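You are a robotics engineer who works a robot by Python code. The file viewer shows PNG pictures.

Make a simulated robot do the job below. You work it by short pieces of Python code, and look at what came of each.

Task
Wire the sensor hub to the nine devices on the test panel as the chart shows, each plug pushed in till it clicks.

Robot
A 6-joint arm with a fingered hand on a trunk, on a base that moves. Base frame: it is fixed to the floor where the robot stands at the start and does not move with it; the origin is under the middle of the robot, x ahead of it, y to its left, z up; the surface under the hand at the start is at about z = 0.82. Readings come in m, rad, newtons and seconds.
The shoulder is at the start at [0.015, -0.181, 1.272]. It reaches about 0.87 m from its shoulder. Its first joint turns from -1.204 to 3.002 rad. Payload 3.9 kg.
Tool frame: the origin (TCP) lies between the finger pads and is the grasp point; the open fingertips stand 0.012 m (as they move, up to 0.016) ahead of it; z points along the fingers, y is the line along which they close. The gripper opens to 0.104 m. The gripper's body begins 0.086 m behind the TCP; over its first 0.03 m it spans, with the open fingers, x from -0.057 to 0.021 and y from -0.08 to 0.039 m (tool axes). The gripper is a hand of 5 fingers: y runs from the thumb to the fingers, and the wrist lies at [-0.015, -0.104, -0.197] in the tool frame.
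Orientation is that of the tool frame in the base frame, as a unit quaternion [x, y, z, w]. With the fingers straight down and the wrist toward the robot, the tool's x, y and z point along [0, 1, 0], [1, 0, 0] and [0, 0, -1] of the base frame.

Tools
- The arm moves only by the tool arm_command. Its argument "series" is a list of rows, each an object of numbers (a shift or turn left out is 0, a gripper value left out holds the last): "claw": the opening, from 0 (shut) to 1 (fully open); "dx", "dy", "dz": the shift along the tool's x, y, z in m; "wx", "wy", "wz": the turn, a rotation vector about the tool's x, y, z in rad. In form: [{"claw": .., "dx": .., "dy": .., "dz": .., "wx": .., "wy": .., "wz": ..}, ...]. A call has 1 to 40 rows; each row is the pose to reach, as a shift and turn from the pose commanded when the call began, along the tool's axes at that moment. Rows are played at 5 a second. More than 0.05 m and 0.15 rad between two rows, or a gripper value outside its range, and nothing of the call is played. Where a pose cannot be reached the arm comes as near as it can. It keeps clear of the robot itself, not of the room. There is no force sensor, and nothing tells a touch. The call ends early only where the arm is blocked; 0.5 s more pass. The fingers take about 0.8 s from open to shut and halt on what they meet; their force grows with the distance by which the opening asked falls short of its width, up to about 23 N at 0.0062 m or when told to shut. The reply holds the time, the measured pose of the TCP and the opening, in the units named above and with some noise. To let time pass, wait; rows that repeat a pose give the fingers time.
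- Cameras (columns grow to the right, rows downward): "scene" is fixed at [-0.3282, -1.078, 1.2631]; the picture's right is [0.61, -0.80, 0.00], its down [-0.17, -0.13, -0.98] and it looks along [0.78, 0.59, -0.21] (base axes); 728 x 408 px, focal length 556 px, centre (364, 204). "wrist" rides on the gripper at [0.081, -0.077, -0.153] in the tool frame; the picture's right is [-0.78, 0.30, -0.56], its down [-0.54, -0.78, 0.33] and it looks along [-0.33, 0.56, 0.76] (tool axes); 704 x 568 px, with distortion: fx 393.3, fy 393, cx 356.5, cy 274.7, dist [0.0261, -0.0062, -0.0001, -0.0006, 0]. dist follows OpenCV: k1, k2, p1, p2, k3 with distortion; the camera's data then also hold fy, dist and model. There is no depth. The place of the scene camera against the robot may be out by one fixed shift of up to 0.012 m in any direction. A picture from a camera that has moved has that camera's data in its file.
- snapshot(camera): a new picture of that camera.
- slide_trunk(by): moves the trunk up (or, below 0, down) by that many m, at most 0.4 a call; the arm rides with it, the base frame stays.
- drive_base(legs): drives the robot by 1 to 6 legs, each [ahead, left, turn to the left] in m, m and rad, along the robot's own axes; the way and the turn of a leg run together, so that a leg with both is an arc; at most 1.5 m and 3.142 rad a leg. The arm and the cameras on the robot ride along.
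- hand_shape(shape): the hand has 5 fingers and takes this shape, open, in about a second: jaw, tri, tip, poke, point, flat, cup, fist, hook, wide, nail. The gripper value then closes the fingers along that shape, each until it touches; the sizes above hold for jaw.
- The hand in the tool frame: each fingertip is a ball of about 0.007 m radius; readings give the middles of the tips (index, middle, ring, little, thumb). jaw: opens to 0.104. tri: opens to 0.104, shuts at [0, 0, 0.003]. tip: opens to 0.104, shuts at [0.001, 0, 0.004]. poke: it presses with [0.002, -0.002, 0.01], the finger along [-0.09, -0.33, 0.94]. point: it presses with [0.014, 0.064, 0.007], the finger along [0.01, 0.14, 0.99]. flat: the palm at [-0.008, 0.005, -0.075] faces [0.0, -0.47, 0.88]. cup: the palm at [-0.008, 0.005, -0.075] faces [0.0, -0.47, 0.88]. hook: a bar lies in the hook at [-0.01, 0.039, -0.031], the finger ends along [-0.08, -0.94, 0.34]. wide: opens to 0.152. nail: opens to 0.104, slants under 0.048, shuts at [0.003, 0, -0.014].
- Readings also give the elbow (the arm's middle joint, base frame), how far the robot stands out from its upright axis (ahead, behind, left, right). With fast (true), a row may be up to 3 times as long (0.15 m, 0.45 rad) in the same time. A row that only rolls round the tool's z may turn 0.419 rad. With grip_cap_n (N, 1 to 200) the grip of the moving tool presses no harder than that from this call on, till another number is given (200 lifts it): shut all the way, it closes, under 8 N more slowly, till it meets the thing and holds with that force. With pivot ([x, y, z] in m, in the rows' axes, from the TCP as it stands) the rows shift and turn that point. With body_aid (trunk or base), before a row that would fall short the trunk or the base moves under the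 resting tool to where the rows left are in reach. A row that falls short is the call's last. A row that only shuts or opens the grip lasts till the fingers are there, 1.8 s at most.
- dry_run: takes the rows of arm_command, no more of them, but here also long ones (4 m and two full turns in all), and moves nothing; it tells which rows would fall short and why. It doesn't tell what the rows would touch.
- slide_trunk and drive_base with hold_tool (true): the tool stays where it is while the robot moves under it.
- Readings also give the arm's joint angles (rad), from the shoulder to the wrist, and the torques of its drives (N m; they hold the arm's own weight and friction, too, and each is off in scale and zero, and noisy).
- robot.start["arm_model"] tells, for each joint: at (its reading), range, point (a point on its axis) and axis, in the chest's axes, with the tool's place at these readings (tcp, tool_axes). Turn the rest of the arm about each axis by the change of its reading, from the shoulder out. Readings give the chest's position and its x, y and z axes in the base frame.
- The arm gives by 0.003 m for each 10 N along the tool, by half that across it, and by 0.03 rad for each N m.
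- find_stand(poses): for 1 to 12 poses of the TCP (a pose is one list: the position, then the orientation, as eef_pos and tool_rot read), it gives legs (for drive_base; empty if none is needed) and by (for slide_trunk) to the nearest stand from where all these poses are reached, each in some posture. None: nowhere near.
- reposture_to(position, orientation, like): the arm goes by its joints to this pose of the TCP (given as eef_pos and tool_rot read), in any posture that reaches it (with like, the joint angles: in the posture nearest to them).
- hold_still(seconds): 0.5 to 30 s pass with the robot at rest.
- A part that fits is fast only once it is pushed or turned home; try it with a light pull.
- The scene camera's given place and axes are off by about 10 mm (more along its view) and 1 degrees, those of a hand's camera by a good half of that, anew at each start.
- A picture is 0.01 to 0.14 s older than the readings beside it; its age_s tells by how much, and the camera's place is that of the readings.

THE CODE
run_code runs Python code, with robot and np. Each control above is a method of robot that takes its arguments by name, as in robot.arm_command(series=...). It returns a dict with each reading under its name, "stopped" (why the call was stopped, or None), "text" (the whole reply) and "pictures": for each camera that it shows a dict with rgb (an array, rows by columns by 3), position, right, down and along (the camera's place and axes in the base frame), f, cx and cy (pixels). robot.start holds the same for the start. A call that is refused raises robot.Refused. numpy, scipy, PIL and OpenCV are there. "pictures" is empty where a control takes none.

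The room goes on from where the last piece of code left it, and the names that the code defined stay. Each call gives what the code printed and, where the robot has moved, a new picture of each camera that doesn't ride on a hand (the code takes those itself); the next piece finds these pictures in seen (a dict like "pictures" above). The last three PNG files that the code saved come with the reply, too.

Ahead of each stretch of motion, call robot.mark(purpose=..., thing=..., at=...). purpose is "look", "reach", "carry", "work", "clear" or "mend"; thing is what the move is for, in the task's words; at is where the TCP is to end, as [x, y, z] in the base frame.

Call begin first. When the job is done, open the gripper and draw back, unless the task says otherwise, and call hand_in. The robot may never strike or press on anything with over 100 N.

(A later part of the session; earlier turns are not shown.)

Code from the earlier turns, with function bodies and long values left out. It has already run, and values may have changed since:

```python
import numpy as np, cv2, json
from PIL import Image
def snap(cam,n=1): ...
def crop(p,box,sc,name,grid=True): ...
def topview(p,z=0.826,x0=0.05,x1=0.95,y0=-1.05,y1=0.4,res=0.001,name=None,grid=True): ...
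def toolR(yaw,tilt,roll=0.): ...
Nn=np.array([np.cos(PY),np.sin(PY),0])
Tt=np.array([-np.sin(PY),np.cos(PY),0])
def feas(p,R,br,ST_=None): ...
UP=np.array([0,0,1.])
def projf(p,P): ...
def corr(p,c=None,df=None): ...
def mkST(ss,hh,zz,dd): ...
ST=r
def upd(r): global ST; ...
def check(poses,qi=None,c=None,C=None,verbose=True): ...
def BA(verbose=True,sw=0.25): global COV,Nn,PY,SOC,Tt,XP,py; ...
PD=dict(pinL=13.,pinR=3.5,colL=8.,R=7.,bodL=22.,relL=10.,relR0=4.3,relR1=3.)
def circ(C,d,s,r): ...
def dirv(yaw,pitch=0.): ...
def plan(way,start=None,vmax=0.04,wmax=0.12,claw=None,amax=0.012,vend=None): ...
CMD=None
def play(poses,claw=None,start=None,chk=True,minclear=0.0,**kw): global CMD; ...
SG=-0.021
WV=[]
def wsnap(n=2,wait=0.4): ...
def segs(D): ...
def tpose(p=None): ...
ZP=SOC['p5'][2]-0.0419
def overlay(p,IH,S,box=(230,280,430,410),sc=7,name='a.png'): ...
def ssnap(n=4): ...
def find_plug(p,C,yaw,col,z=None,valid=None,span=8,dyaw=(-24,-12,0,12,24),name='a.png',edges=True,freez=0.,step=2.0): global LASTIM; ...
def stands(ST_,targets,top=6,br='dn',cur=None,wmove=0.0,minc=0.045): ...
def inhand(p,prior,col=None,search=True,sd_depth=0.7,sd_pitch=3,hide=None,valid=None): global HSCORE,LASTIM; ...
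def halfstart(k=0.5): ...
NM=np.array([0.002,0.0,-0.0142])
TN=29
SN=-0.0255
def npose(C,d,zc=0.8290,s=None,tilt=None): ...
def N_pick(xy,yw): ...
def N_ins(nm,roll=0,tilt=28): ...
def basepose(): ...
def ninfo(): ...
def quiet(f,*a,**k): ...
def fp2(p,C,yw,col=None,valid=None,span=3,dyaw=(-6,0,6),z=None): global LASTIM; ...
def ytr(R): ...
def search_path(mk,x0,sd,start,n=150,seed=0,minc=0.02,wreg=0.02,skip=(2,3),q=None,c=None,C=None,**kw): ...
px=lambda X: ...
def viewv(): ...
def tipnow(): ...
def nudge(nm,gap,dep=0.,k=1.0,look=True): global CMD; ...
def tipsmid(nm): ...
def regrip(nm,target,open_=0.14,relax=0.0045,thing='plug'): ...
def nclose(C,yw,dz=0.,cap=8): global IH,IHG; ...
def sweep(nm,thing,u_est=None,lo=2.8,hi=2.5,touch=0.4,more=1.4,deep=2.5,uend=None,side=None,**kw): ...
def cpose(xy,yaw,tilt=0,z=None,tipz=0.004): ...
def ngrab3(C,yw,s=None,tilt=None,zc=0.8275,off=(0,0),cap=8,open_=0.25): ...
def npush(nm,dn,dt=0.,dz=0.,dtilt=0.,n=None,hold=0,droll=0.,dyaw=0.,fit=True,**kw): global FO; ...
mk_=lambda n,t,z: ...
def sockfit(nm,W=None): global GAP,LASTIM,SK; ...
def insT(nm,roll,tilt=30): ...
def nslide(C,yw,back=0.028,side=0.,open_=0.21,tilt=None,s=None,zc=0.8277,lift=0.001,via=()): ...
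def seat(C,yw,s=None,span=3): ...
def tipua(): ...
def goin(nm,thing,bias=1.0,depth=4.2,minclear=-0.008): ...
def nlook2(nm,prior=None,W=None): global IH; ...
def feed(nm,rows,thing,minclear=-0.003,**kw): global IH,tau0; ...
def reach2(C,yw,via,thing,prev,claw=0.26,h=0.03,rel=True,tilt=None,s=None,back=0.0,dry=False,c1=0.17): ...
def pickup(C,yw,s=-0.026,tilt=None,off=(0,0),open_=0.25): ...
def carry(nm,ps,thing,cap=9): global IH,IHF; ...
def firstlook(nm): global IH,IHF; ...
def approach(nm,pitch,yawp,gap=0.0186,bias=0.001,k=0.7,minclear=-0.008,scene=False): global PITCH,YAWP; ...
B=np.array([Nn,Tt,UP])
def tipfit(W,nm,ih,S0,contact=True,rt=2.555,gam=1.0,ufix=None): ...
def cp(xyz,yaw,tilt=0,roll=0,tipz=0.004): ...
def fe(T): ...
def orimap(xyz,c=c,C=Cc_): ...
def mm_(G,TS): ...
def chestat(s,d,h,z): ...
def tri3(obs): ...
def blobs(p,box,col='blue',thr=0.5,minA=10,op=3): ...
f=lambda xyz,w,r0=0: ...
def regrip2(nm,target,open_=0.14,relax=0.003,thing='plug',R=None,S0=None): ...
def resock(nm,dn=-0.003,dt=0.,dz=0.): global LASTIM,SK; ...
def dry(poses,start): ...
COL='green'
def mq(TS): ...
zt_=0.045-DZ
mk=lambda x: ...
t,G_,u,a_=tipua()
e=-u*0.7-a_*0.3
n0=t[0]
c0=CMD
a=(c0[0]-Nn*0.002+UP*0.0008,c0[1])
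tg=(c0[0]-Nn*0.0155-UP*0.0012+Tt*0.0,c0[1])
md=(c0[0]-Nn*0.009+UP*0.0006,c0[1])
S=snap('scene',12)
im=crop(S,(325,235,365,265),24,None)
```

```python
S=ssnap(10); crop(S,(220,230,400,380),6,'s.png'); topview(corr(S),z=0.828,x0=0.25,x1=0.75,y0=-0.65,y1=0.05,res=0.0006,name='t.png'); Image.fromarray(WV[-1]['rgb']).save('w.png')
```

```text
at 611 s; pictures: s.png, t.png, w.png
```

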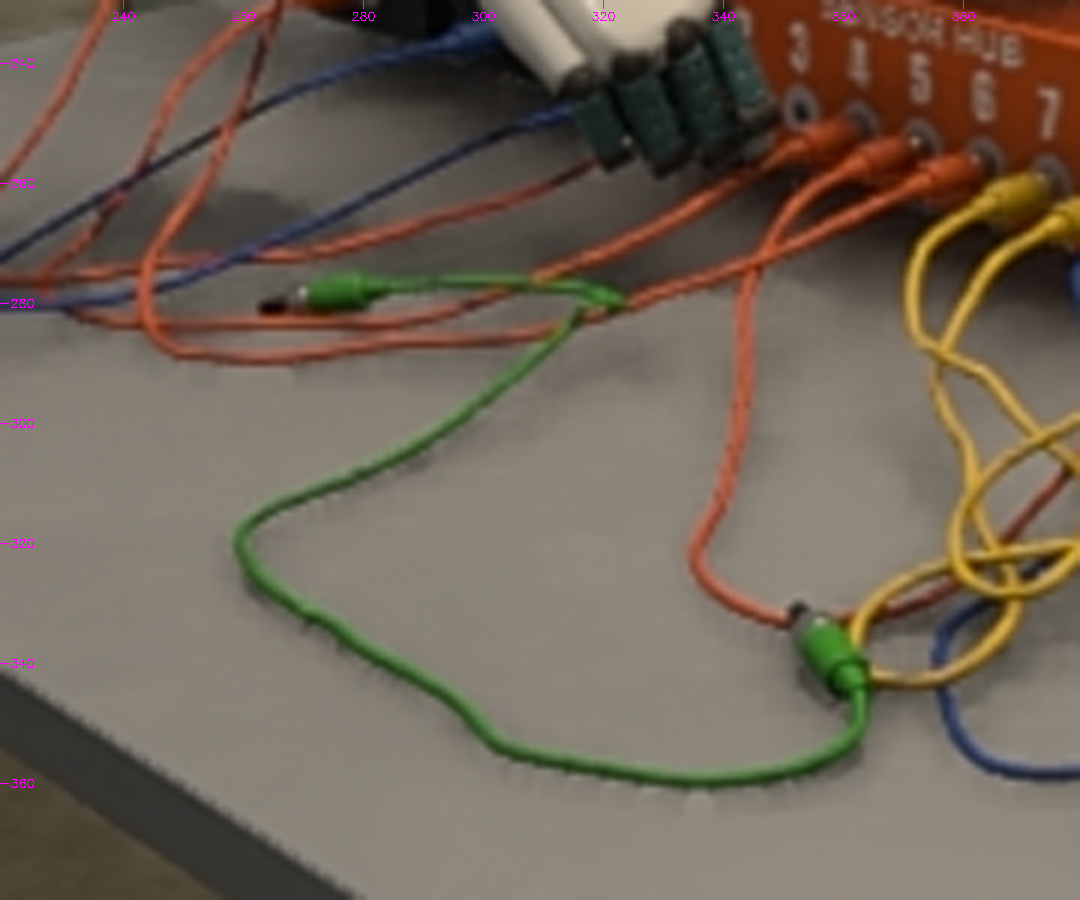

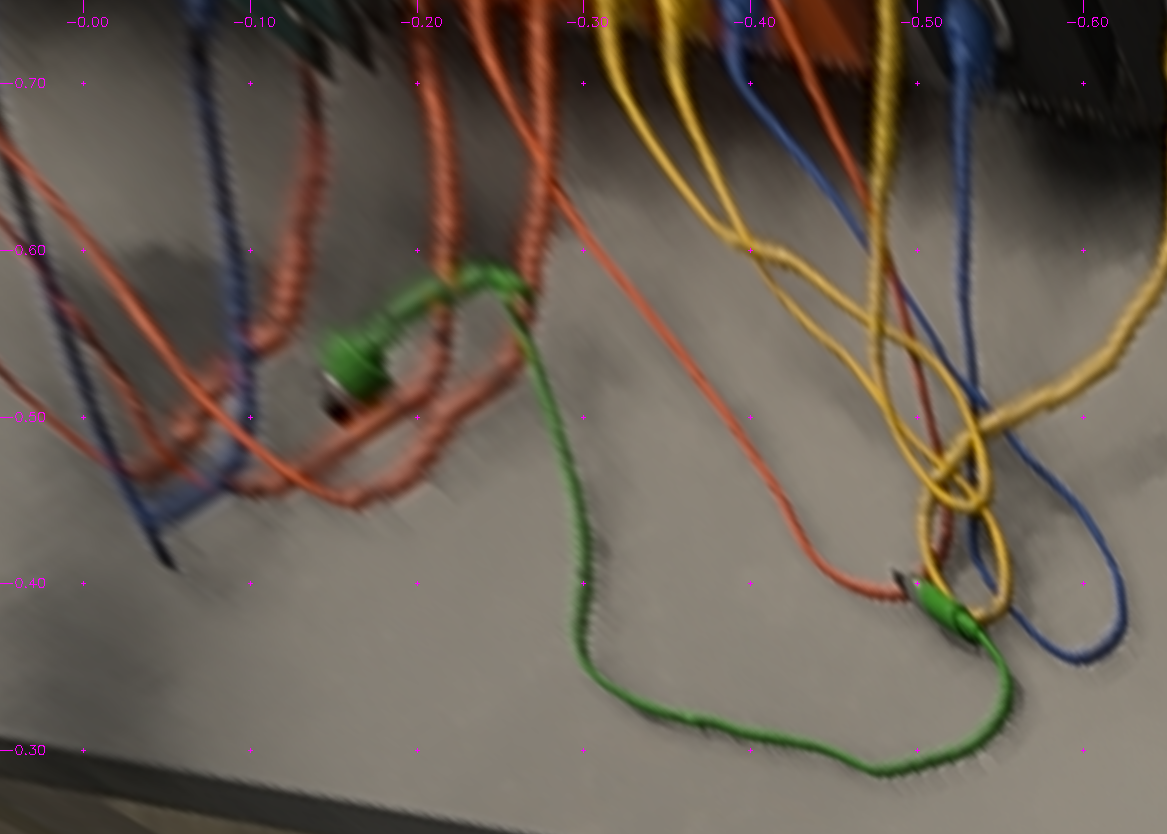

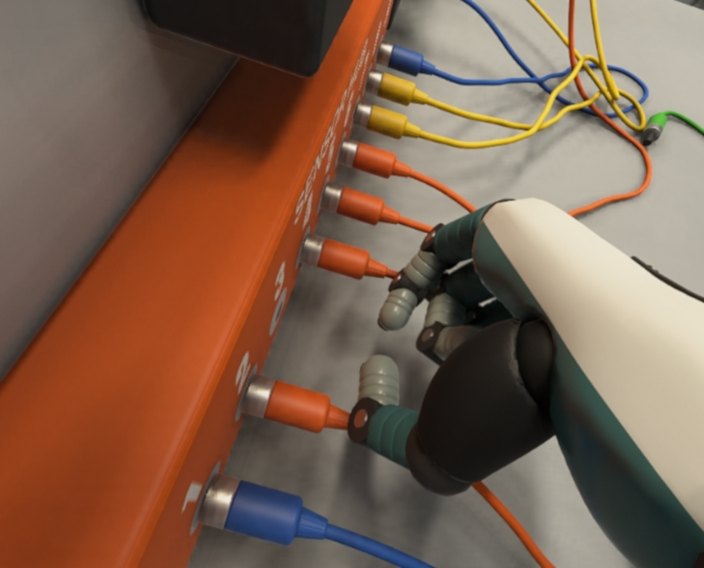

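```python
Gb,ygb=find_plug(S,np.array([0.515,-0.155,ZP]),140,'green',name='a.png',span=12,edges=False,dyaw=(-30,-15,0,15,30))
b=basepose(); s_now,d_now,h_now=b[:2]@Tt[:2],b[:2]@Nn[:2],np.degrees(b[2]); Gz=mkST([s_now],[h_now],[zt_,0.0,0.04],[d_now]); _,qq=stands(Gz,N_pick(Gb,ygb)); print(qq.round(2))
```

```text
plug at [ 0.5151 -0.148   0.8287] yaw 139.3 shift [-0.1  6.8] 
s 0.19 d 0.01 h -9 z -0.04 margins [-1.    0.16] clear [0.31 0.09]
s 0.19 d 0.01 h -9 z 0.00 margins [-1. -1.] clear [0.35 0.35]
s 0.19 d 0.01 h -9 z 0.04 margins [-1. -1.] clear [0.39 0.39]
[[[ 0.    0.    0.    0.    0.    0.    0.  ]
  [ 0.    0.    0.    0.    0.    0.    0.  ]
  [ 0.    0.    0.    0.    0.    0.    0.  ]]

 [[ 0.92  0.33  0.    0.81  1.02 -1.85 -0.9 ]
  [ 0.    0.    0.    0.    0.    0.    0.  ]
  [ 0.    0.    0.    0.    0.    0.    0.  ]]]
at 611 s; pictures: a.png
```

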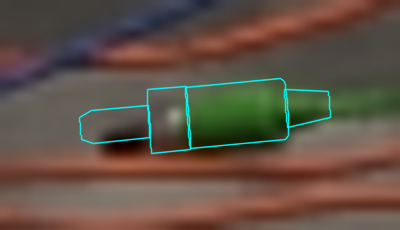

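```python
GS=mkST(np.arange(-0.20,0.26,0.04),np.arange(-12,56,6),[-0.09,-0.035,0.02,0.07],np.arange(-0.10,0.021,0.03)); cur=(s_now,d_now,h_now,zt_)
print('Gb+p3'); _=stands(GS,N_pick(Gb,ygb)+N_ins('p3',2,25),cur=cur,wmove=0.5)
G1=mkST([s_now],[h_now],[zt_],[d_now])
for tl in (0,10,20,29):
    print(tl,[(ro,float(feas(np.r_[Gb[:2]-0.03*dirv(np.radians(139))[:2],0.833]-toolR(139,tl,ro)@NM,toolR(139,tl,ro),'dn',G1)[0][0].round(2))) for ro in (-30,-20,-10,0)])
```

```text
Gb+p3
s 0.12 d 0.02 h 18 z 0.02 margins [0.54 0.57 0.5  0.64] clear [0.1  0.11 0.09 0.04]
s 0.04 d 0.02 h 24 z 0.07 margins [0.55 0.63 0.56 0.56] clear [0.1  0.11 0.1  0.06]
s 0.08 d 0.02 h 12 z 0.02 margins [0.52 0.49 0.55 0.58] clear [0.1  0.11 0.09 0.04]
s 0.12 d 0.02 h 12 z 0.02 margins [0.5  0.48 0.57 0.64] clear [0.1  0.11 0.09 0.04]
s 0.08 d -0.01 h 18 z 0.02 margins [0.5  0.56 0.55 0.52] clear [0.1  0.11 0.09 0.05]
s 0.16 d 0.02 h 18 z 0.02 margins [0.46 0.5  0.53 0.67] clear [0.09 0.1  0.09 0.04]
0 [(-30, 0.66), (-20, 0.68), (-10, 0.57), (0, 0.45)]
10 [(-30, 0.5), (-20, 0.53), (-10, 0.45), (0, 0.36)]
20 [(-30, 0.1), (-20, 0.33), (-10, 0.35), (0, 0.3)]
29 [(-30, -1.0), (-20, -1.0), (-10, -1.0), (0, -1.0)]
at 611 s; pictures: none, as the robot has not moved
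```

```python
c0=CMD; d=dirv(np.radians(ygb)); gp,gR=npose(Gb,d,zc=0.834,s=-0.03,tilt=19); first=(c0[0]-Nn*0.012-c0[1][:,2]*0.03,c0[1])
mk=lambda x:[first,(np.array(x[:3]),toolR(x[3],x[4],x[5])),(gp+UP*0.065+np.array([x[6],x[7],0]),toolR(x[8],x[9],0)),(gp+UP*0.042,gR)]
ps,x=search_path(mk,[0.585,-0.21,0.915,60,18,5,0.005,-0.005,125,17],[0.015,0.015,0.006,12,6,8,0.005,0.005,5,3],c0,n=160,vmax=0.04,wmax=0.145,vend=0.009); print(check([(gp,gR)],qi=check(ps,verbose=False)['q'],verbose=False))
```

```text
cost 0.48 [  0.586  -0.209   0.915  60.     17.222   5.      0.005  -0.005 125.     17.   ] 23 rows
{'err': 0.0, 'margin': 0.21, 'sv': 0.073, 'jump': 0.17, 'clear': (0.013, 'boot p2', 11, 0), 'q': array([ 0.78,  0.33,  0.  ,  1.09,  0.99, -1.8 , -0.87])}
{'err': 0.0001, 'margin': 0.3, 'sv': 0.06, 'jump': 0.0, 'clear': (0.004, 'table', 4, 0), 'q': array([ 0.79,  0.31,  0.  ,  0.95,  0.95, -1.71, -0.98])}
at 611 s; pictures: none, as the robot has not moved
```

```python
robot.mark(purpose='mend',thing='fallen green plug',at=gp.tolist())
play(ps,start=c0,claw=[0.125,0.14,0.2]+[0.26]*(len(ps)-3),minclear=-0.01,grip_cap_n=12); W=wsnap(n=4,wait=0.3); Image.fromarray(W['rgb']).save('w.png')
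S=ssnap(8); crop(S,(220,220,360,320),7,'s.png'); crop(W,(250,260,500,460),4,'a.png')
```

```text
t 616.3 pos [ 0.5339 -0.165   0.8633] err mm [-1.9  0.8  1.4] mrad [ 5. -1. -0.] gap 0.0267
at 616 s; pictures: scene, w.png, s.png, a.png
```

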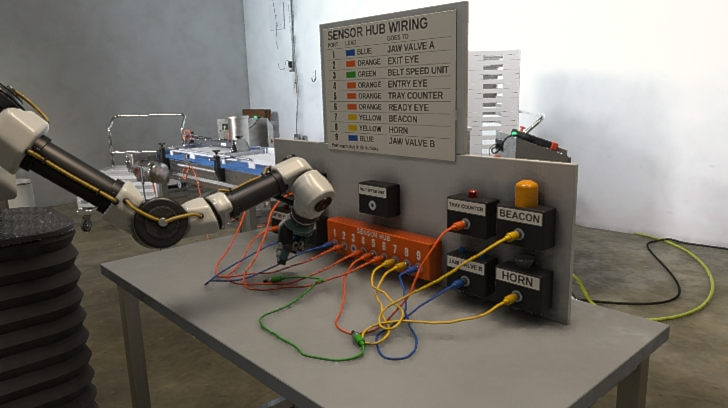

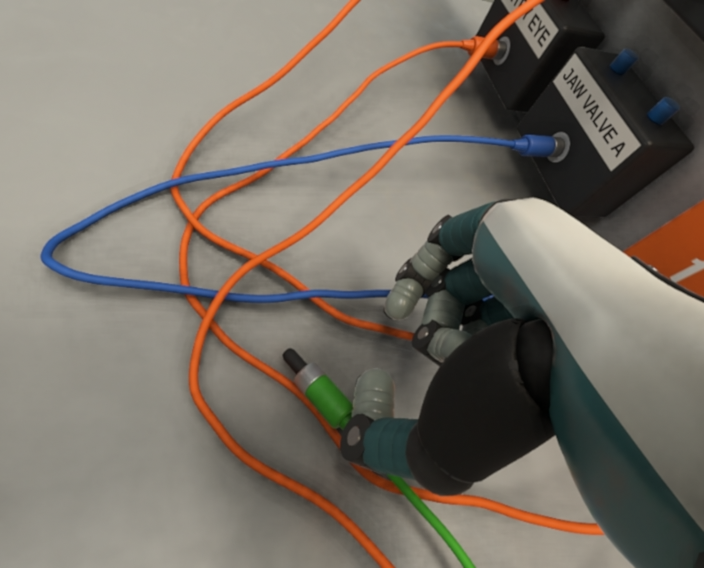

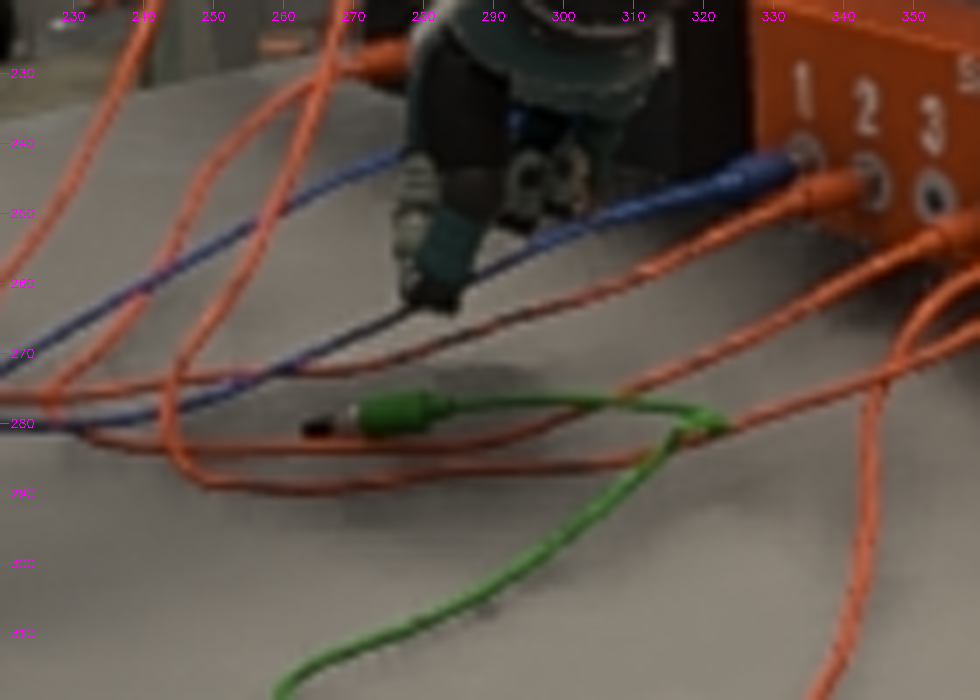

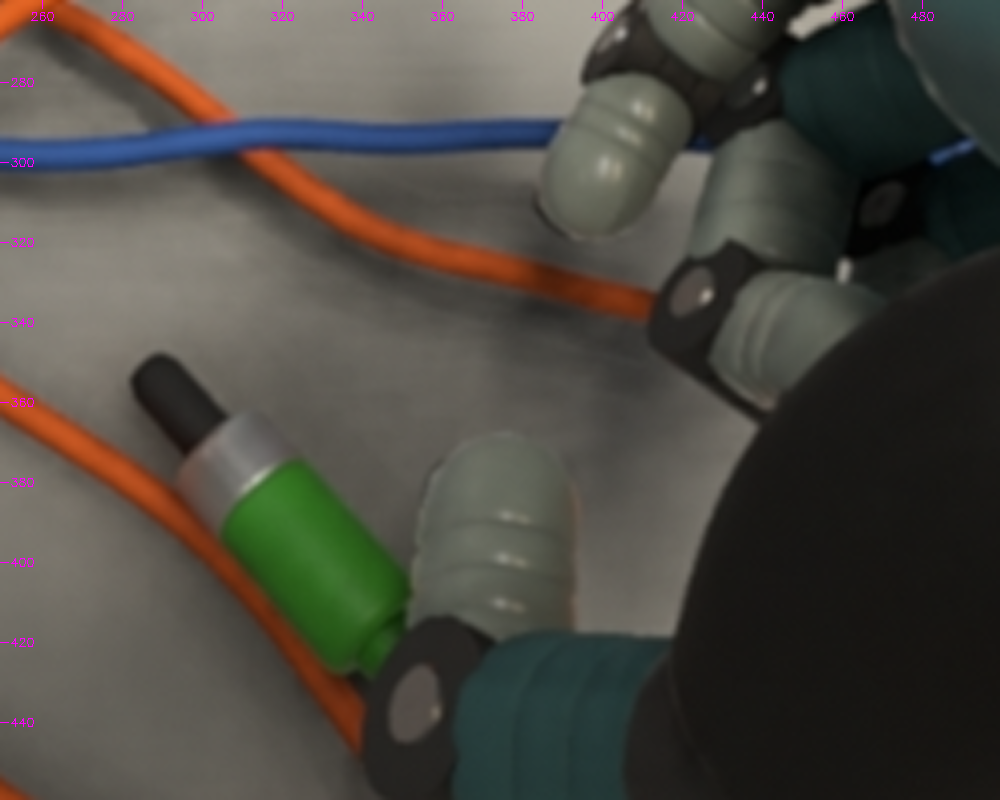

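```python
qw,qs=corr(W),corr(S); t_,_e=tri3([(qw,(288,353)),(qs,(263,280.6))]); r_,_e2=tri3([(qw,(341,414)),(qs,(280.5,278))]); print(t_,_e,r_,_e2)
dd=(t_-r_)/np.linalg.norm(t_-r_); print(np.degrees([np.arctan2(dd[1],dd[0]),np.arcsin(dd[2])]),np.linalg.norm(t_-r_))
P,R=tpose(); ih=quiet(inhand,W,(R.T@(t_-dd*0.016-P),R.T@dd),sd_depth=2.5,sd_pitch=5); X=P+R@ih[0]; dd=R@ih[1]; print(X.round(4),np.degrees([np.arctan2(dd[1],dd[0]),np.arcsin(dd[2])]).round(1),HSCORE,'rear',(X-dd*0.032).round(4))
overlay(W,ih,SOC['p7'],box=(255,325,400,460),sc=6,name='a.png')
im=crop(S,(245,262,325,296),12,None); px=lambda X_:np.round((projf(qs,X_)-(245,262)+.5)*12*4).astype(np.int32)
for sg in segs(PD): cv2.polylines(im,[cv2.convexHull(px(np.concatenate([circ(X,dd,a,r) for a,r in sg[1]])))],True,(0,255,255),1,cv2.LINE_AA,2)
Image.fromarray(im).save('s.png'); topview(qw,z=0.828,x0=0.42,x1=0.62,y0=-0.28,y1=-0.06,res=0.00025,name='t.png')
```

```text
[ 0.505  -0.1429  0.826 ] [0.4, 0.4] [ 0.5199 -0.1839  0.8352] [2.0, 2.0]
[109.9719 -11.9089] 0.04458306853503921
[ 0.5088 -0.1566  0.8305] [108.4 -14. ] 85.2044654656817 rear [ 0.5186 -0.186   0.8383]
at 616 s; pictures: a.png, s.png, t.png
```

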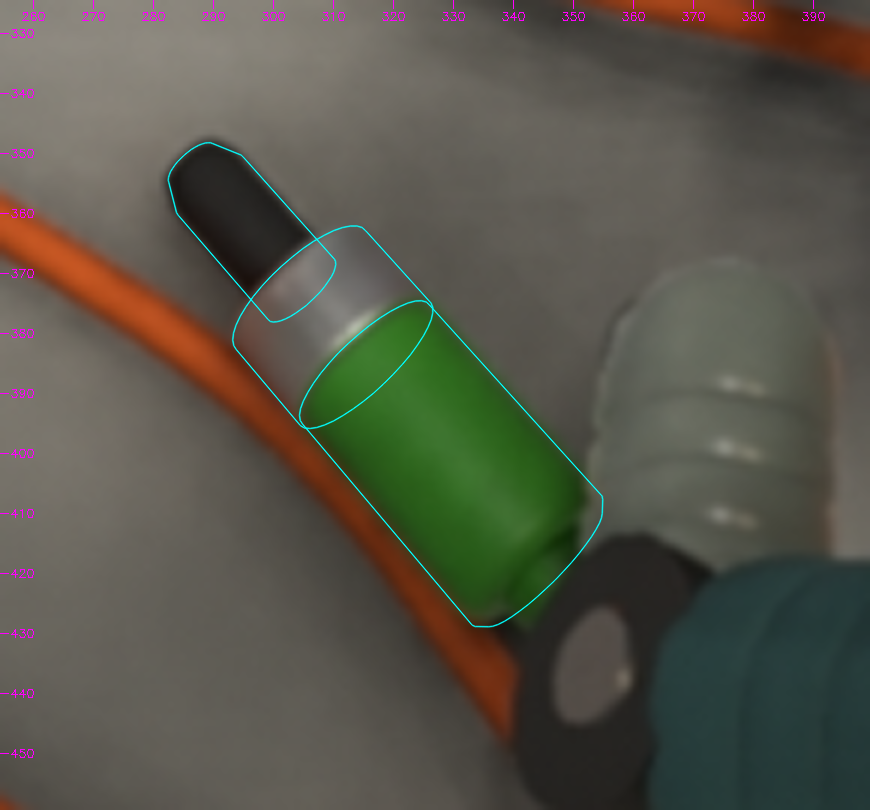

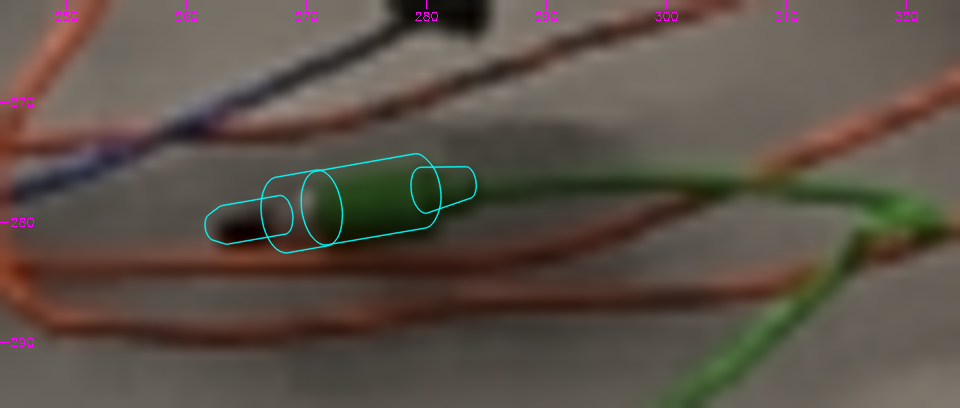

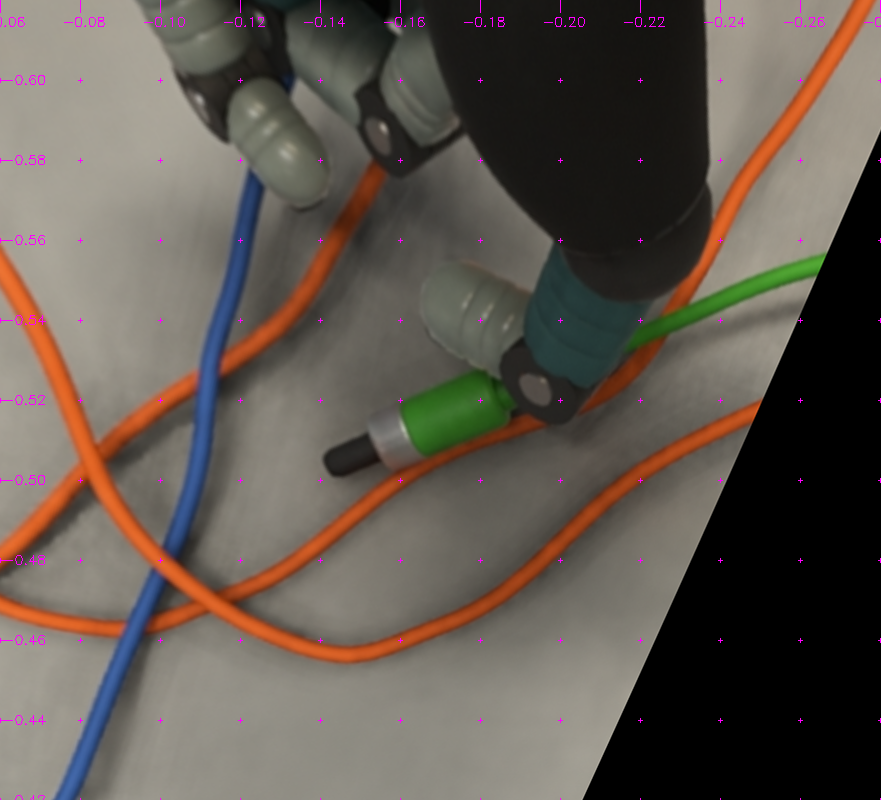

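```python
Xg=np.array([0.5083,-0.1568,0.8293]); dg=dirv(np.radians(108.6),np.radians(-13)); G0=Xg+dg*(-0.0298); gR=toolR(108.6,16.5); gp=G0-gR@NM-UP*0.0005; print(G0.round(4))
st=halfstart(0.5); ps=plan([(gp+UP*0.026+np.array([0.002,0.002,0]),toolR(112,17)),(gp+UP*0.012,gR),(gp,gR)],start=st,vmax=0.022,wmax=0.11,amax=0.008,vend=0.004); print(len(ps)); check(ps)
r=quiet(play,ps,start=st,claw=0.25,minclear=-0.01); W=wsnap(n=4,wait=0.2); P,R=tpose(); print('pos err',((P-CMD[0])*1e3).round(1))
ih=quiet(inhand,W,(R.T@(Xg-P),R.T@dg),sd_depth=2,sd_pitch=4); X=P+R@ih[0]; dd=R@ih[1]; print(X.round(4),np.degrees([np.arctan2(dd[1],dd[0]),np.arcsin(dd[2])]).round(1),HSCORE)
IH=ih; ninfo(); print('plug - pinch',((ih[0]+ih[1]*(-0.0298)-NM)*1e3).round(1)); overlay(W,ih,SOC['p7'],box=(265,260,445,400),sc=5,name='a.png')
```

```text
[ 0.5176 -0.1843  0.836 ]
9
{'err': 0.0, 'margin': 0.23, 'sv': 0.078, 'jump': 0.11, 'clear': (0.007, 'table', 4, 8), 'q': array([ 0.42,  0.41,  0.  ,  1.5 ,  0.93, -1.42, -0.37])}
pos err [-0.3 -1.3 -0.6]
[ 0.5091 -0.1574  0.8293] [108.  -14.3] 71.38567902833535
t 618.4 plug z 0.8356 tips above plug -3.6 -0.8 tips s -29.5 y plug 1.0 tips 21.1 -21.0 level at tilt 30.6 yaw -0.7 reading 26.7
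plug - pinch [ 0.9  1.  -1.5]
at 619 s; pictures: scene, a.png
```

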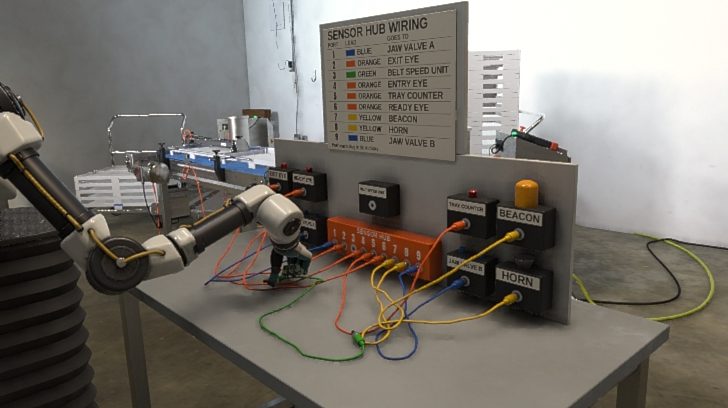

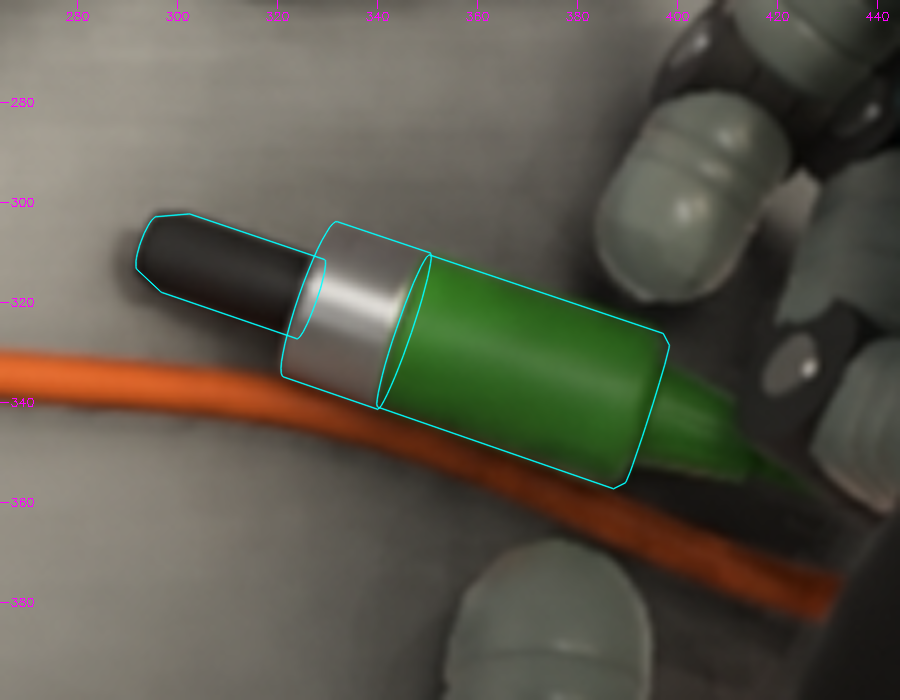

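```python
f=np.array(ST['fingertips'])[[0,4]]; print('s of tips',((f-IH[0])@IH[1]*1e3).round(1))
c0=CMD; e=(c0[0]+UP*0.0012,c0[1]); quiet(play,[e],start=c0,claw=0.2,minclear=-0.016)
r=upd(robot.arm_command(series=[{'claw':0.0}],grip_cap_n=8)); W=wsnap(n=3,wait=0.2); P,R=tpose()
IH=quiet(inhand,W,(R.T@(X-P),R.T@dd),sd_depth=1.5,sd_pitch=3); ninfo(); print(HSCORE); overlay(W,IH,SOC['p7'],box=(265,280,435,390),sc=5,name='a.png'); f=np.array(ST['fingertips'])[[0,4]]; print('s of tips',((f-IH[0])@IH[1]*1e3).round(1))
```

```text
s of tips [-29.1 -30. ]
t 620.6 plug z 0.8338 tips above plug 0.8 3.5 tips s -28.4 y plug -3.2 tips 11.6 -14.5 level at tilt 25.1 yaw -5.5 reading 8.7
67.98388758891053
s of tips [-26.6 -30.2]
at 621 s; pictures: scene, a.png
```

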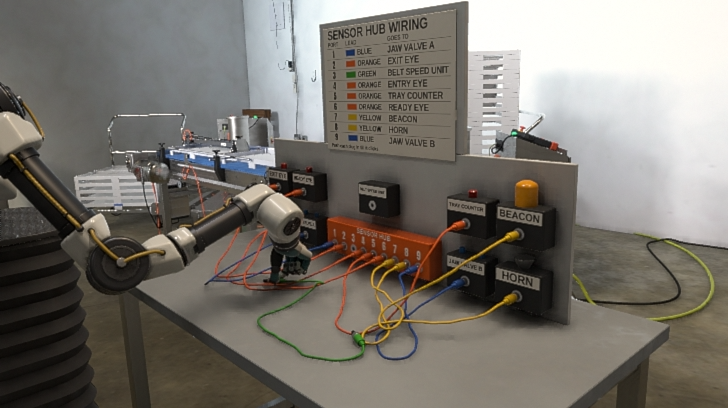

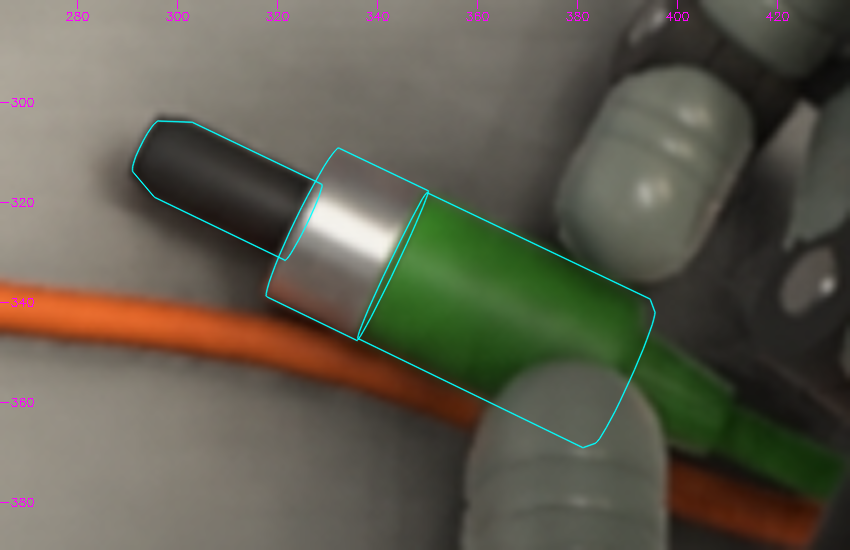

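```python
c0=CMD; robot.mark(purpose='carry',thing='green plug to port 3',at=(SOC['p3']-Nn*0.06).tolist())
up_=(c0[0]+UP*0.04+np.array([0.004,-0.004,0]),toolR(100,22,3)); ps=plan([(c0[0]+UP*0.015,toolR(108.6,18)),up_],start=c0,vmax=0.02,wmax=0.08,amax=0.006); check(ps)
play(ps,start=c0,claw=0,grip_cap_n=9,minclear=-0.014); W=wsnap(n=3,wait=0.2)
IH=quiet(inhand,W,IH,sd_depth=1.5,sd_pitch=5); ninfo(); print(HSCORE); overlay(W,IH,SOC['p7'],box=(265,280,435,390),sc=5,name='a.png'); f=np.array(ST['fingertips'])[[0,4]]; print('s of tips',((f-IH[0])@IH[1]*1e3).round(1))
```

```text
{'err': 0.0001, 'margin': 0.52, 'sv': 0.111, 'jump': 0.07, 'clear': (0.013, 'table', 4, 0), 'q': array([ 0.46,  0.45,  0.  ,  1.55,  0.94, -1.49, -0.13])}
t 622.3 pos [ 0.5197 -0.1859  0.8643] err mm [-1.2  0.4  1.8] mrad [-5. -5. -5.] gap 0.0086
t 622.3 plug z 0.8712 tips above plug 5.0 7.8 tips s -28.6 y plug -1.2 tips 11.6 -14.5 level at tilt 22.2 yaw -3.3 reading 8.6
77.61846609289609
s of tips [-27.3 -29.8]
at 622 s; pictures: scene, a.png
```

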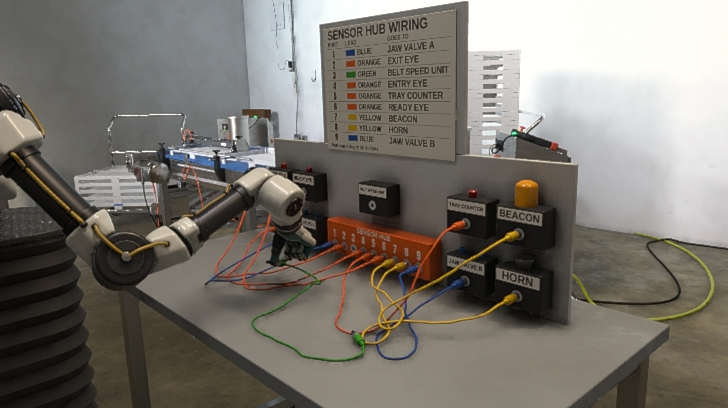

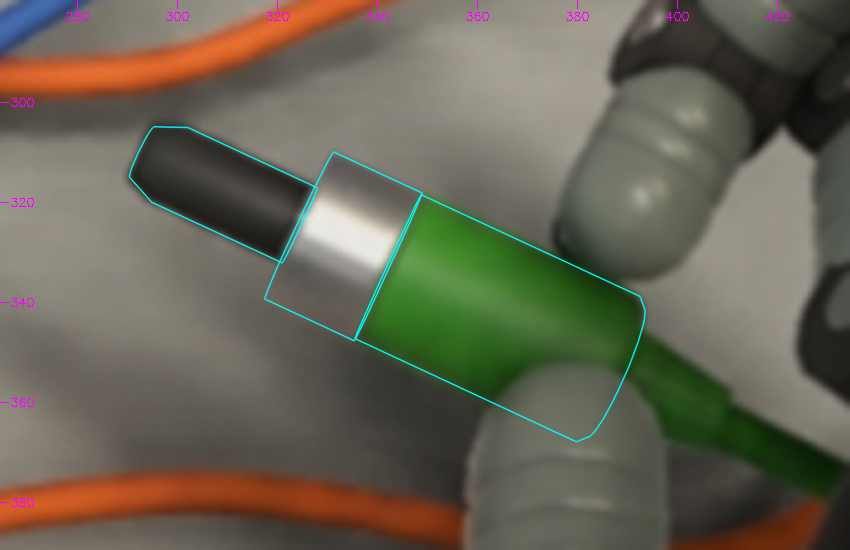

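```python
c0=CMD; Cs=np.array([0.432,-0.222,ZP+0.0003]); ys=88; Rs=toolR(ys+3.3,22.5); Ts=(Cs-Rs@IH[0],Rs); print((Rs@IH[1]).round(3),Ts[0])
ps=plan([(Ts[0]+UP*0.032+np.array([0.012,0.004,0]),toolR(93,22.5,3)),(Ts[0]+UP*0.012,Rs),Ts],start=c0,vmax=0.025,wmax=0.1,amax=0.008,vend=0.005); o=check(ps); print(len(ps)); print(check([npose(Cs,dirv(np.radians(ys)),s=-0.03,zc=0.828)],qi=o['q'],verbose=False))
```

```text
[0.034 0.999 0.005] [ 0.4324 -0.2482  0.8211]
{'err': 0.0001, 'margin': 0.53, 'sv': 0.089, 'jump': 0.09, 'clear': (0.003, 'table', 4, 8), 'q': array([ 0.06,  0.8 ,  0.  ,  1.72,  1.22, -1.07, -0.03])}
9
{'err': 0.0, 'margin': 0.85, 'sv': 0.091, 'jump': 0.0, 'clear': (-0.007, 'table', 4, 0), 'q': array([ 0.05,  0.82,  0.  ,  1.66,  1.34, -1.02, -0.02])}
at 622 s; pictures: none, as the robot has not moved
```

```python
robot.mark(purpose='mend',thing='green plug',at=Ts[0].tolist())
play(ps,start=c0,claw=0,minclear=-0.014); W=wsnap(n=2,wait=0.2); IH=quiet(inhand,W,IH,sd_depth=1.5,sd_pitch=4); ninfo(); P,R=tpose(); X=P+R@IH[0]; dd=R@IH[1]; yy=np.degrees(np.arctan2(dd[1],dd[0])); print(X.round(4),yy.round(1),np.degrees(np.arcsin(dd[2])).round(1)); overlay(W,IH,SOC['p7'],box=(265,280,435,390),sc=5,name='a.png')
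```

```text
t 624.4 pos [ 0.4305 -0.2491  0.8224] err mm [-1.9 -0.9  1.3] mrad [-4. -2. -6.] gap 0.0086
t 624.4 plug z 0.8291 tips above plug 5.0 7.8 tips s -28.6 y plug -1.3 tips 11.6 -14.5 level at tilt 22.9 yaw -2.4 reading 8.6
[ 0.4315 -0.2228  0.8288] 88.6 -0.7
at 625 s; pictures: scene, a.png
```

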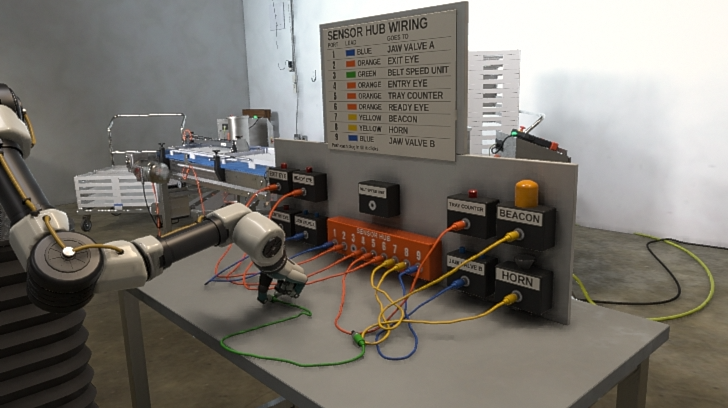

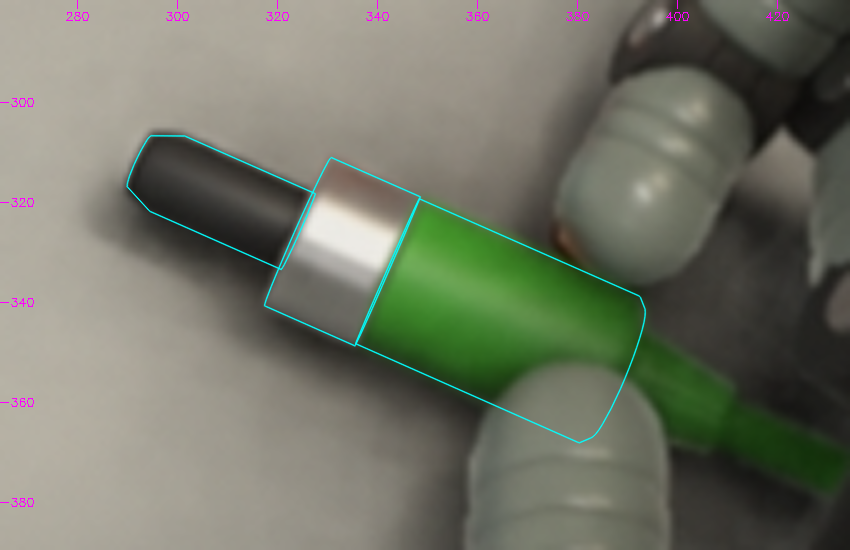

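```python
import inspect
print(SN,TN,NM,SG,COL,CMD[0],ytr(CMD[1]))
W=wsnap(); Image.fromarray(W['rgb']).save('w.png')
```

```text
-0.0255 29 [ 0.002   0.     -0.0142] -0.021 green [ 0.4324 -0.2482  0.8211] [91.3 22.5 -0. ]
at 625 s; pictures: w.png
```

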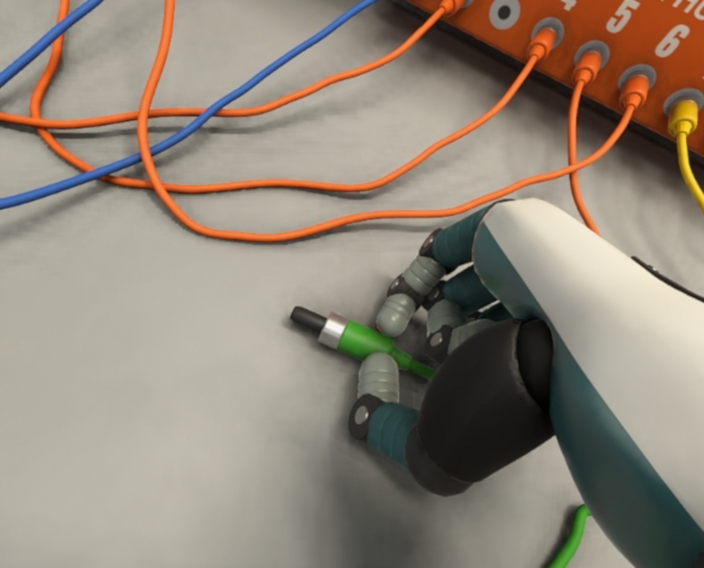

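```python
print(PD); print(segs(PD)); ninfo()
print(np.array(ST['fingertips']).round(4))
```

```text
{'pinL': 15.896, 'pinR': 3.75543, 'colL': 8.941500000000001, 'R': 7.153200000000001, 'bodL': 22.8505, 'relL': 9.935, 'relR0': 4.4, 'relR1': 3.0, 'colR': 7.3519000000000005}
[('pin', [(15.896, 2.5554300000000003), (13.096, 3.75543), (0, 3.75543)]), ('col', [(0, 7.353200000000001), (-8.941500000000001, 7.353200000000001)]), ('bod', [(-8.941500000000001, 7.153200000000001), (-30.992, 7.153200000000001), (-31.792, 6.353200000000001)]), ('rel', [(-31.792, 4.4), (-41.727000000000004, 3.0)])]
t 624.4 plug z 0.8291 tips above plug 5.0 7.8 tips s -28.6 y plug -1.3 tips 11.6 -14.5 level at tilt 22.9 yaw -2.4 reading 8.6
[[ 0.0032  0.0116 -0.0125]
 [-0.0085 -0.0021 -0.0589]
 [-0.0246 -0.0035 -0.067 ]
 [-0.0369 -0.0046 -0.0706]
 [ 0.0033 -0.0145 -0.0155]]
at 625 s; pictures: none, as the robot has not moved
```

```python
X,yw=fp2(WV[-1],np.array([0.4315,-0.2228,0.8288]),88.6,span=3)
gp,gR=npose(X,dirv(np.radians(yw)),s=-0.030,zc=0.828)
c0=CMD
print((gp-c0[0])*1e3, ytr(gR))
ps=plan([(gp,gR)],start=c0,vmax=0.006,amax=0.004,wmax=0.05,vend=0.003)
print(len(ps)); check(ps)
robot.mark(purpose='reach',thing='green plug',at=gp.tolist())
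r=play([c0]+ps+[ps[-1]],start=c0,claw=0.2,minclear=-0.016)
W=wsnap(wait=0.2); Cc,yc,zt=seat(X,yw,s=-0.030)
Image.fromarray(LASTIM).save('a.png')
print(np.array(ST['fingertips']).round(4))
```

```text
plug at [ 0.4316 -0.2228  0.8287] yaw 89.0 shift [0.3 0. ] inliers 95
[-1.1954  0.5687 -6.4975] [89.017 29.     0.   ]
4
{'err': 0.0001, 'margin': 0.81, 'sv': 0.091, 'jump': 0.04, 'clear': (-0.007, 'table', 4, 3), 'q': array([ 0.06,  0.81,  0.  ,  1.65,  1.35, -1.04, -0.05])}
t 627.0 pos [ 0.4293 -0.2486  0.8147] err mm [-1.9 -1.   0.1] mrad [-3. -1. -1.] gap 0.0211
plug at [ 0.4253 -0.2236  0.8287] yaw 96.1 shift [-3.8 -0.7] inliers 100
plug - pinch (tool) [-0.5 -2.  -0.4] tips z [0.8288 0.8285] hand yaw 88.9
[[ 0.0026  0.0181 -0.0141]
 [-0.0092 -0.0041 -0.0485]
 [-0.0245 -0.0069 -0.0551]
 [-0.036  -0.0076 -0.0619]
 [ 0.0018 -0.0177 -0.0142]]
at 627 s; pictures: scene, a.png
```

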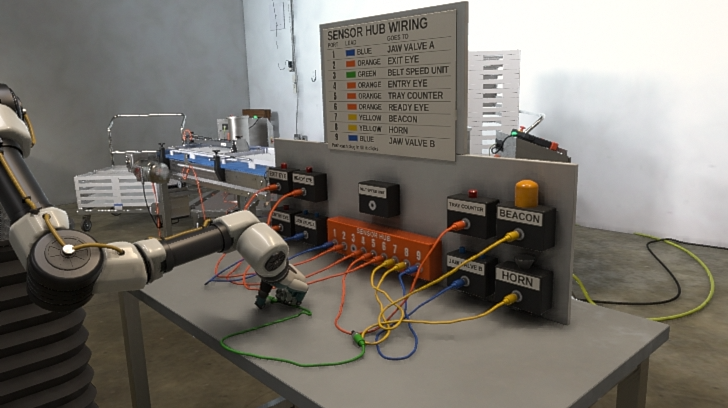

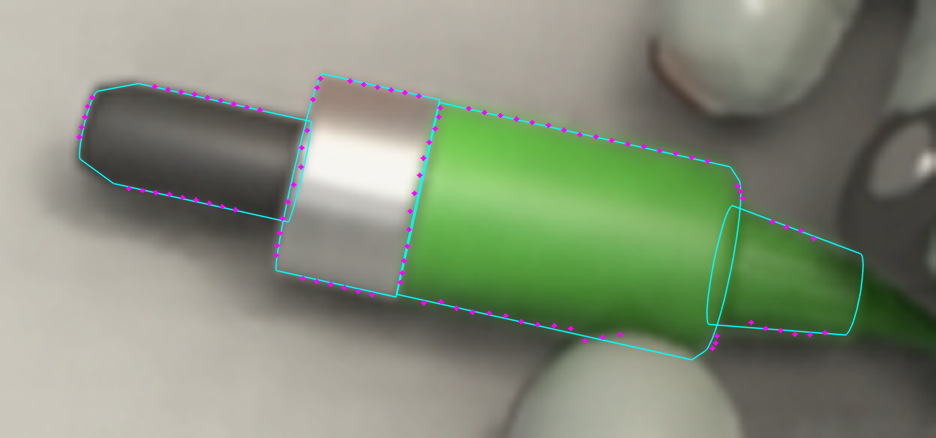

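```python
gp,gR=npose(Cc,dirv(np.radians(yc)),s=-0.0298,zc=0.8282)
c0=CMD; e=tpose()[0]-c0[0]; print((gp-c0[0])*1e3)
ps=plan([(gp,gR)],start=c0,vmax=0.006,amax=0.004,wmax=0.05,vend=0.003); check(ps)
r=play(ps+[ps[-1]],start=c0,minclear=-0.016)
W=wsnap(wait=0.2); Cc,yc,zt=seat(Cc,yc,s=-0.030)
Image.fromarray(LASTIM).save('a.png')
```

```text
[-3.2953 -0.4303  0.2   ]
{'err': 0.0, 'margin': 0.86, 'sv': 0.089, 'jump': 0.05, 'clear': (-0.007, 'table', 4, 0), 'q': array([ 0.13,  0.8 ,  0.  ,  1.57,  1.42, -1.15, -0.21])}
t 628.1 pos [ 0.4256 -0.2484  0.8168] err mm [-2.3 -0.3  2. ] mrad [-1. -1. -6.] gap 0.0211
plug at [ 0.4232 -0.2243  0.8287] yaw 95.9 shift [-2.1 -0.7] inliers 91
plug - pinch (tool) [ 0.4 -1.3 -1.9] tips z [0.8271 0.8267] hand yaw 95.7
at 628 s; pictures: scene, a.png
```

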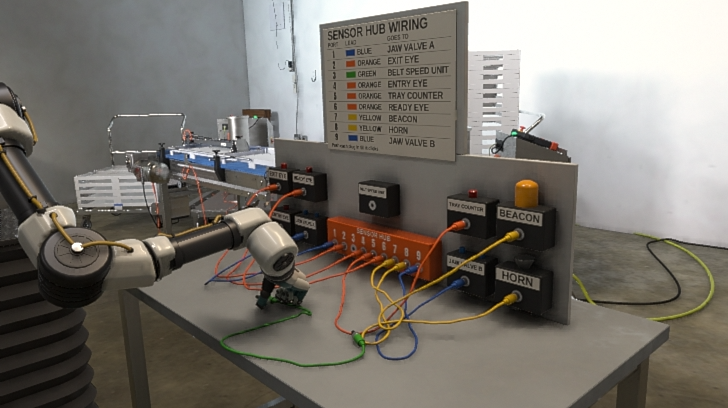

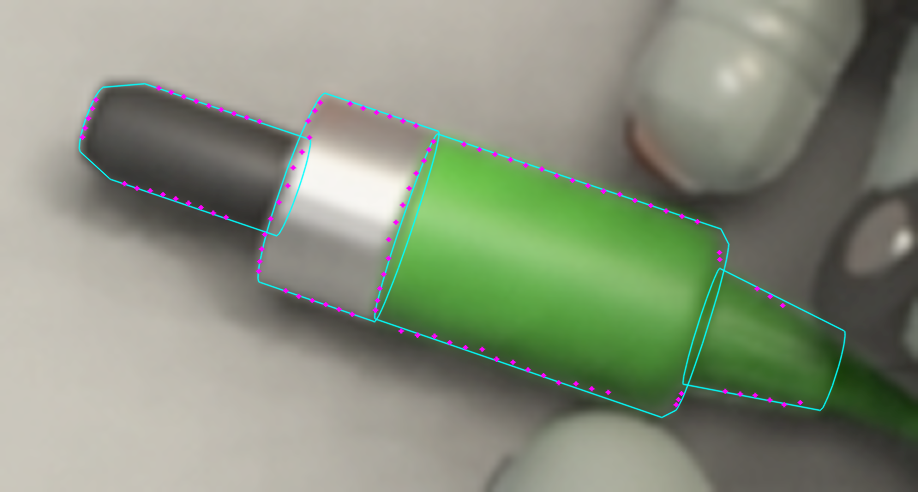

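```python
W=nclose(Cc,yc,dz=0.,cap=8)
Image.fromarray(LASTIM).save('a.png'); Image.fromarray(W['rgb']).save('w.png')
```

```text
tcp off [-1.  -0.3 -1.3]
t 629.4 plug z 0.8267 tips above plug 0.6 1.5 tips s -28.3 y plug -1.5 tips 10.2 -14.6 level at tilt 28.8 yaw 2.0 reading 9.6
score 73
at 629 s; pictures: scene, a.png, w.png
```

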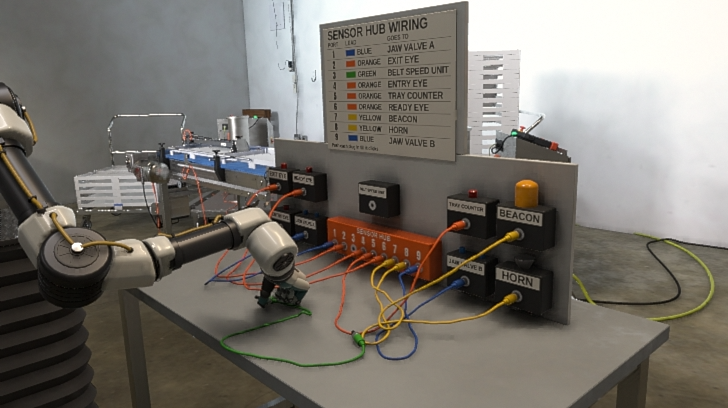

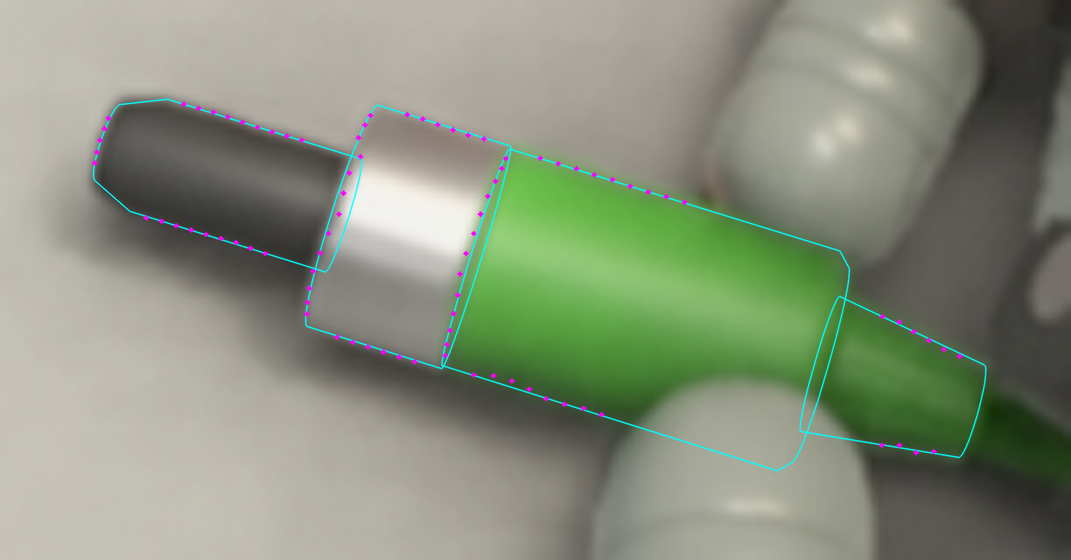

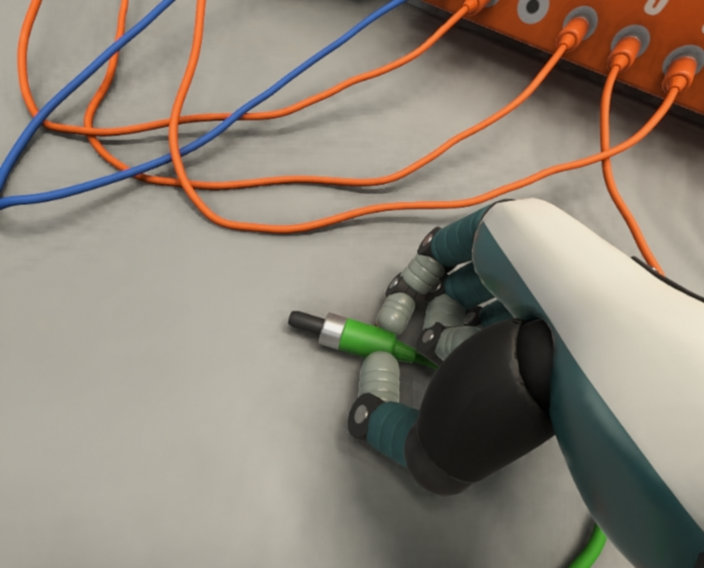

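```python
d=dirv(np.radians(ytr(CMD[1])[0]+1.0)); c0=CMD
tg=(c0[0]-d*0.0017,c0[1])
r=play([c0,tg,tg],start=c0,claw=0.15,minclear=-0.016)
W=wsnap(wait=0.2); Cc,yc,zt=seat(Cc,yc,s=-0.030)
Image.fromarray(LASTIM).save('a.png')
ih=quiet(inhand,W,(IH[0]+IH[1]*0.0017,IH[1]),sd_depth=1,sd_pitch=1.5); IH=ih; ninfo()
```

```text
t 630.9 pos [ 0.4257 -0.2502  0.8163] err mm [-2.4 -0.4  1.5] mrad [-1. -1. -6.] gap 0.0163
plug at [ 0.4216 -0.2233  0.8287] yaw 98.6 shift [-0.6  1.1] inliers 95
plug - pinch (tool) [ 2.1 -1.4 -0.2] tips z [0.8276 0.8284] hand yaw 95.7
t 630.9 plug z 0.8273 tips above plug 0.3 1.2 tips s -31.3 y plug -1.1 tips 15.2 -16.0 level at tilt 28.5 yaw 3.0 reading 16.3
at 631 s; pictures: scene, a.png
```

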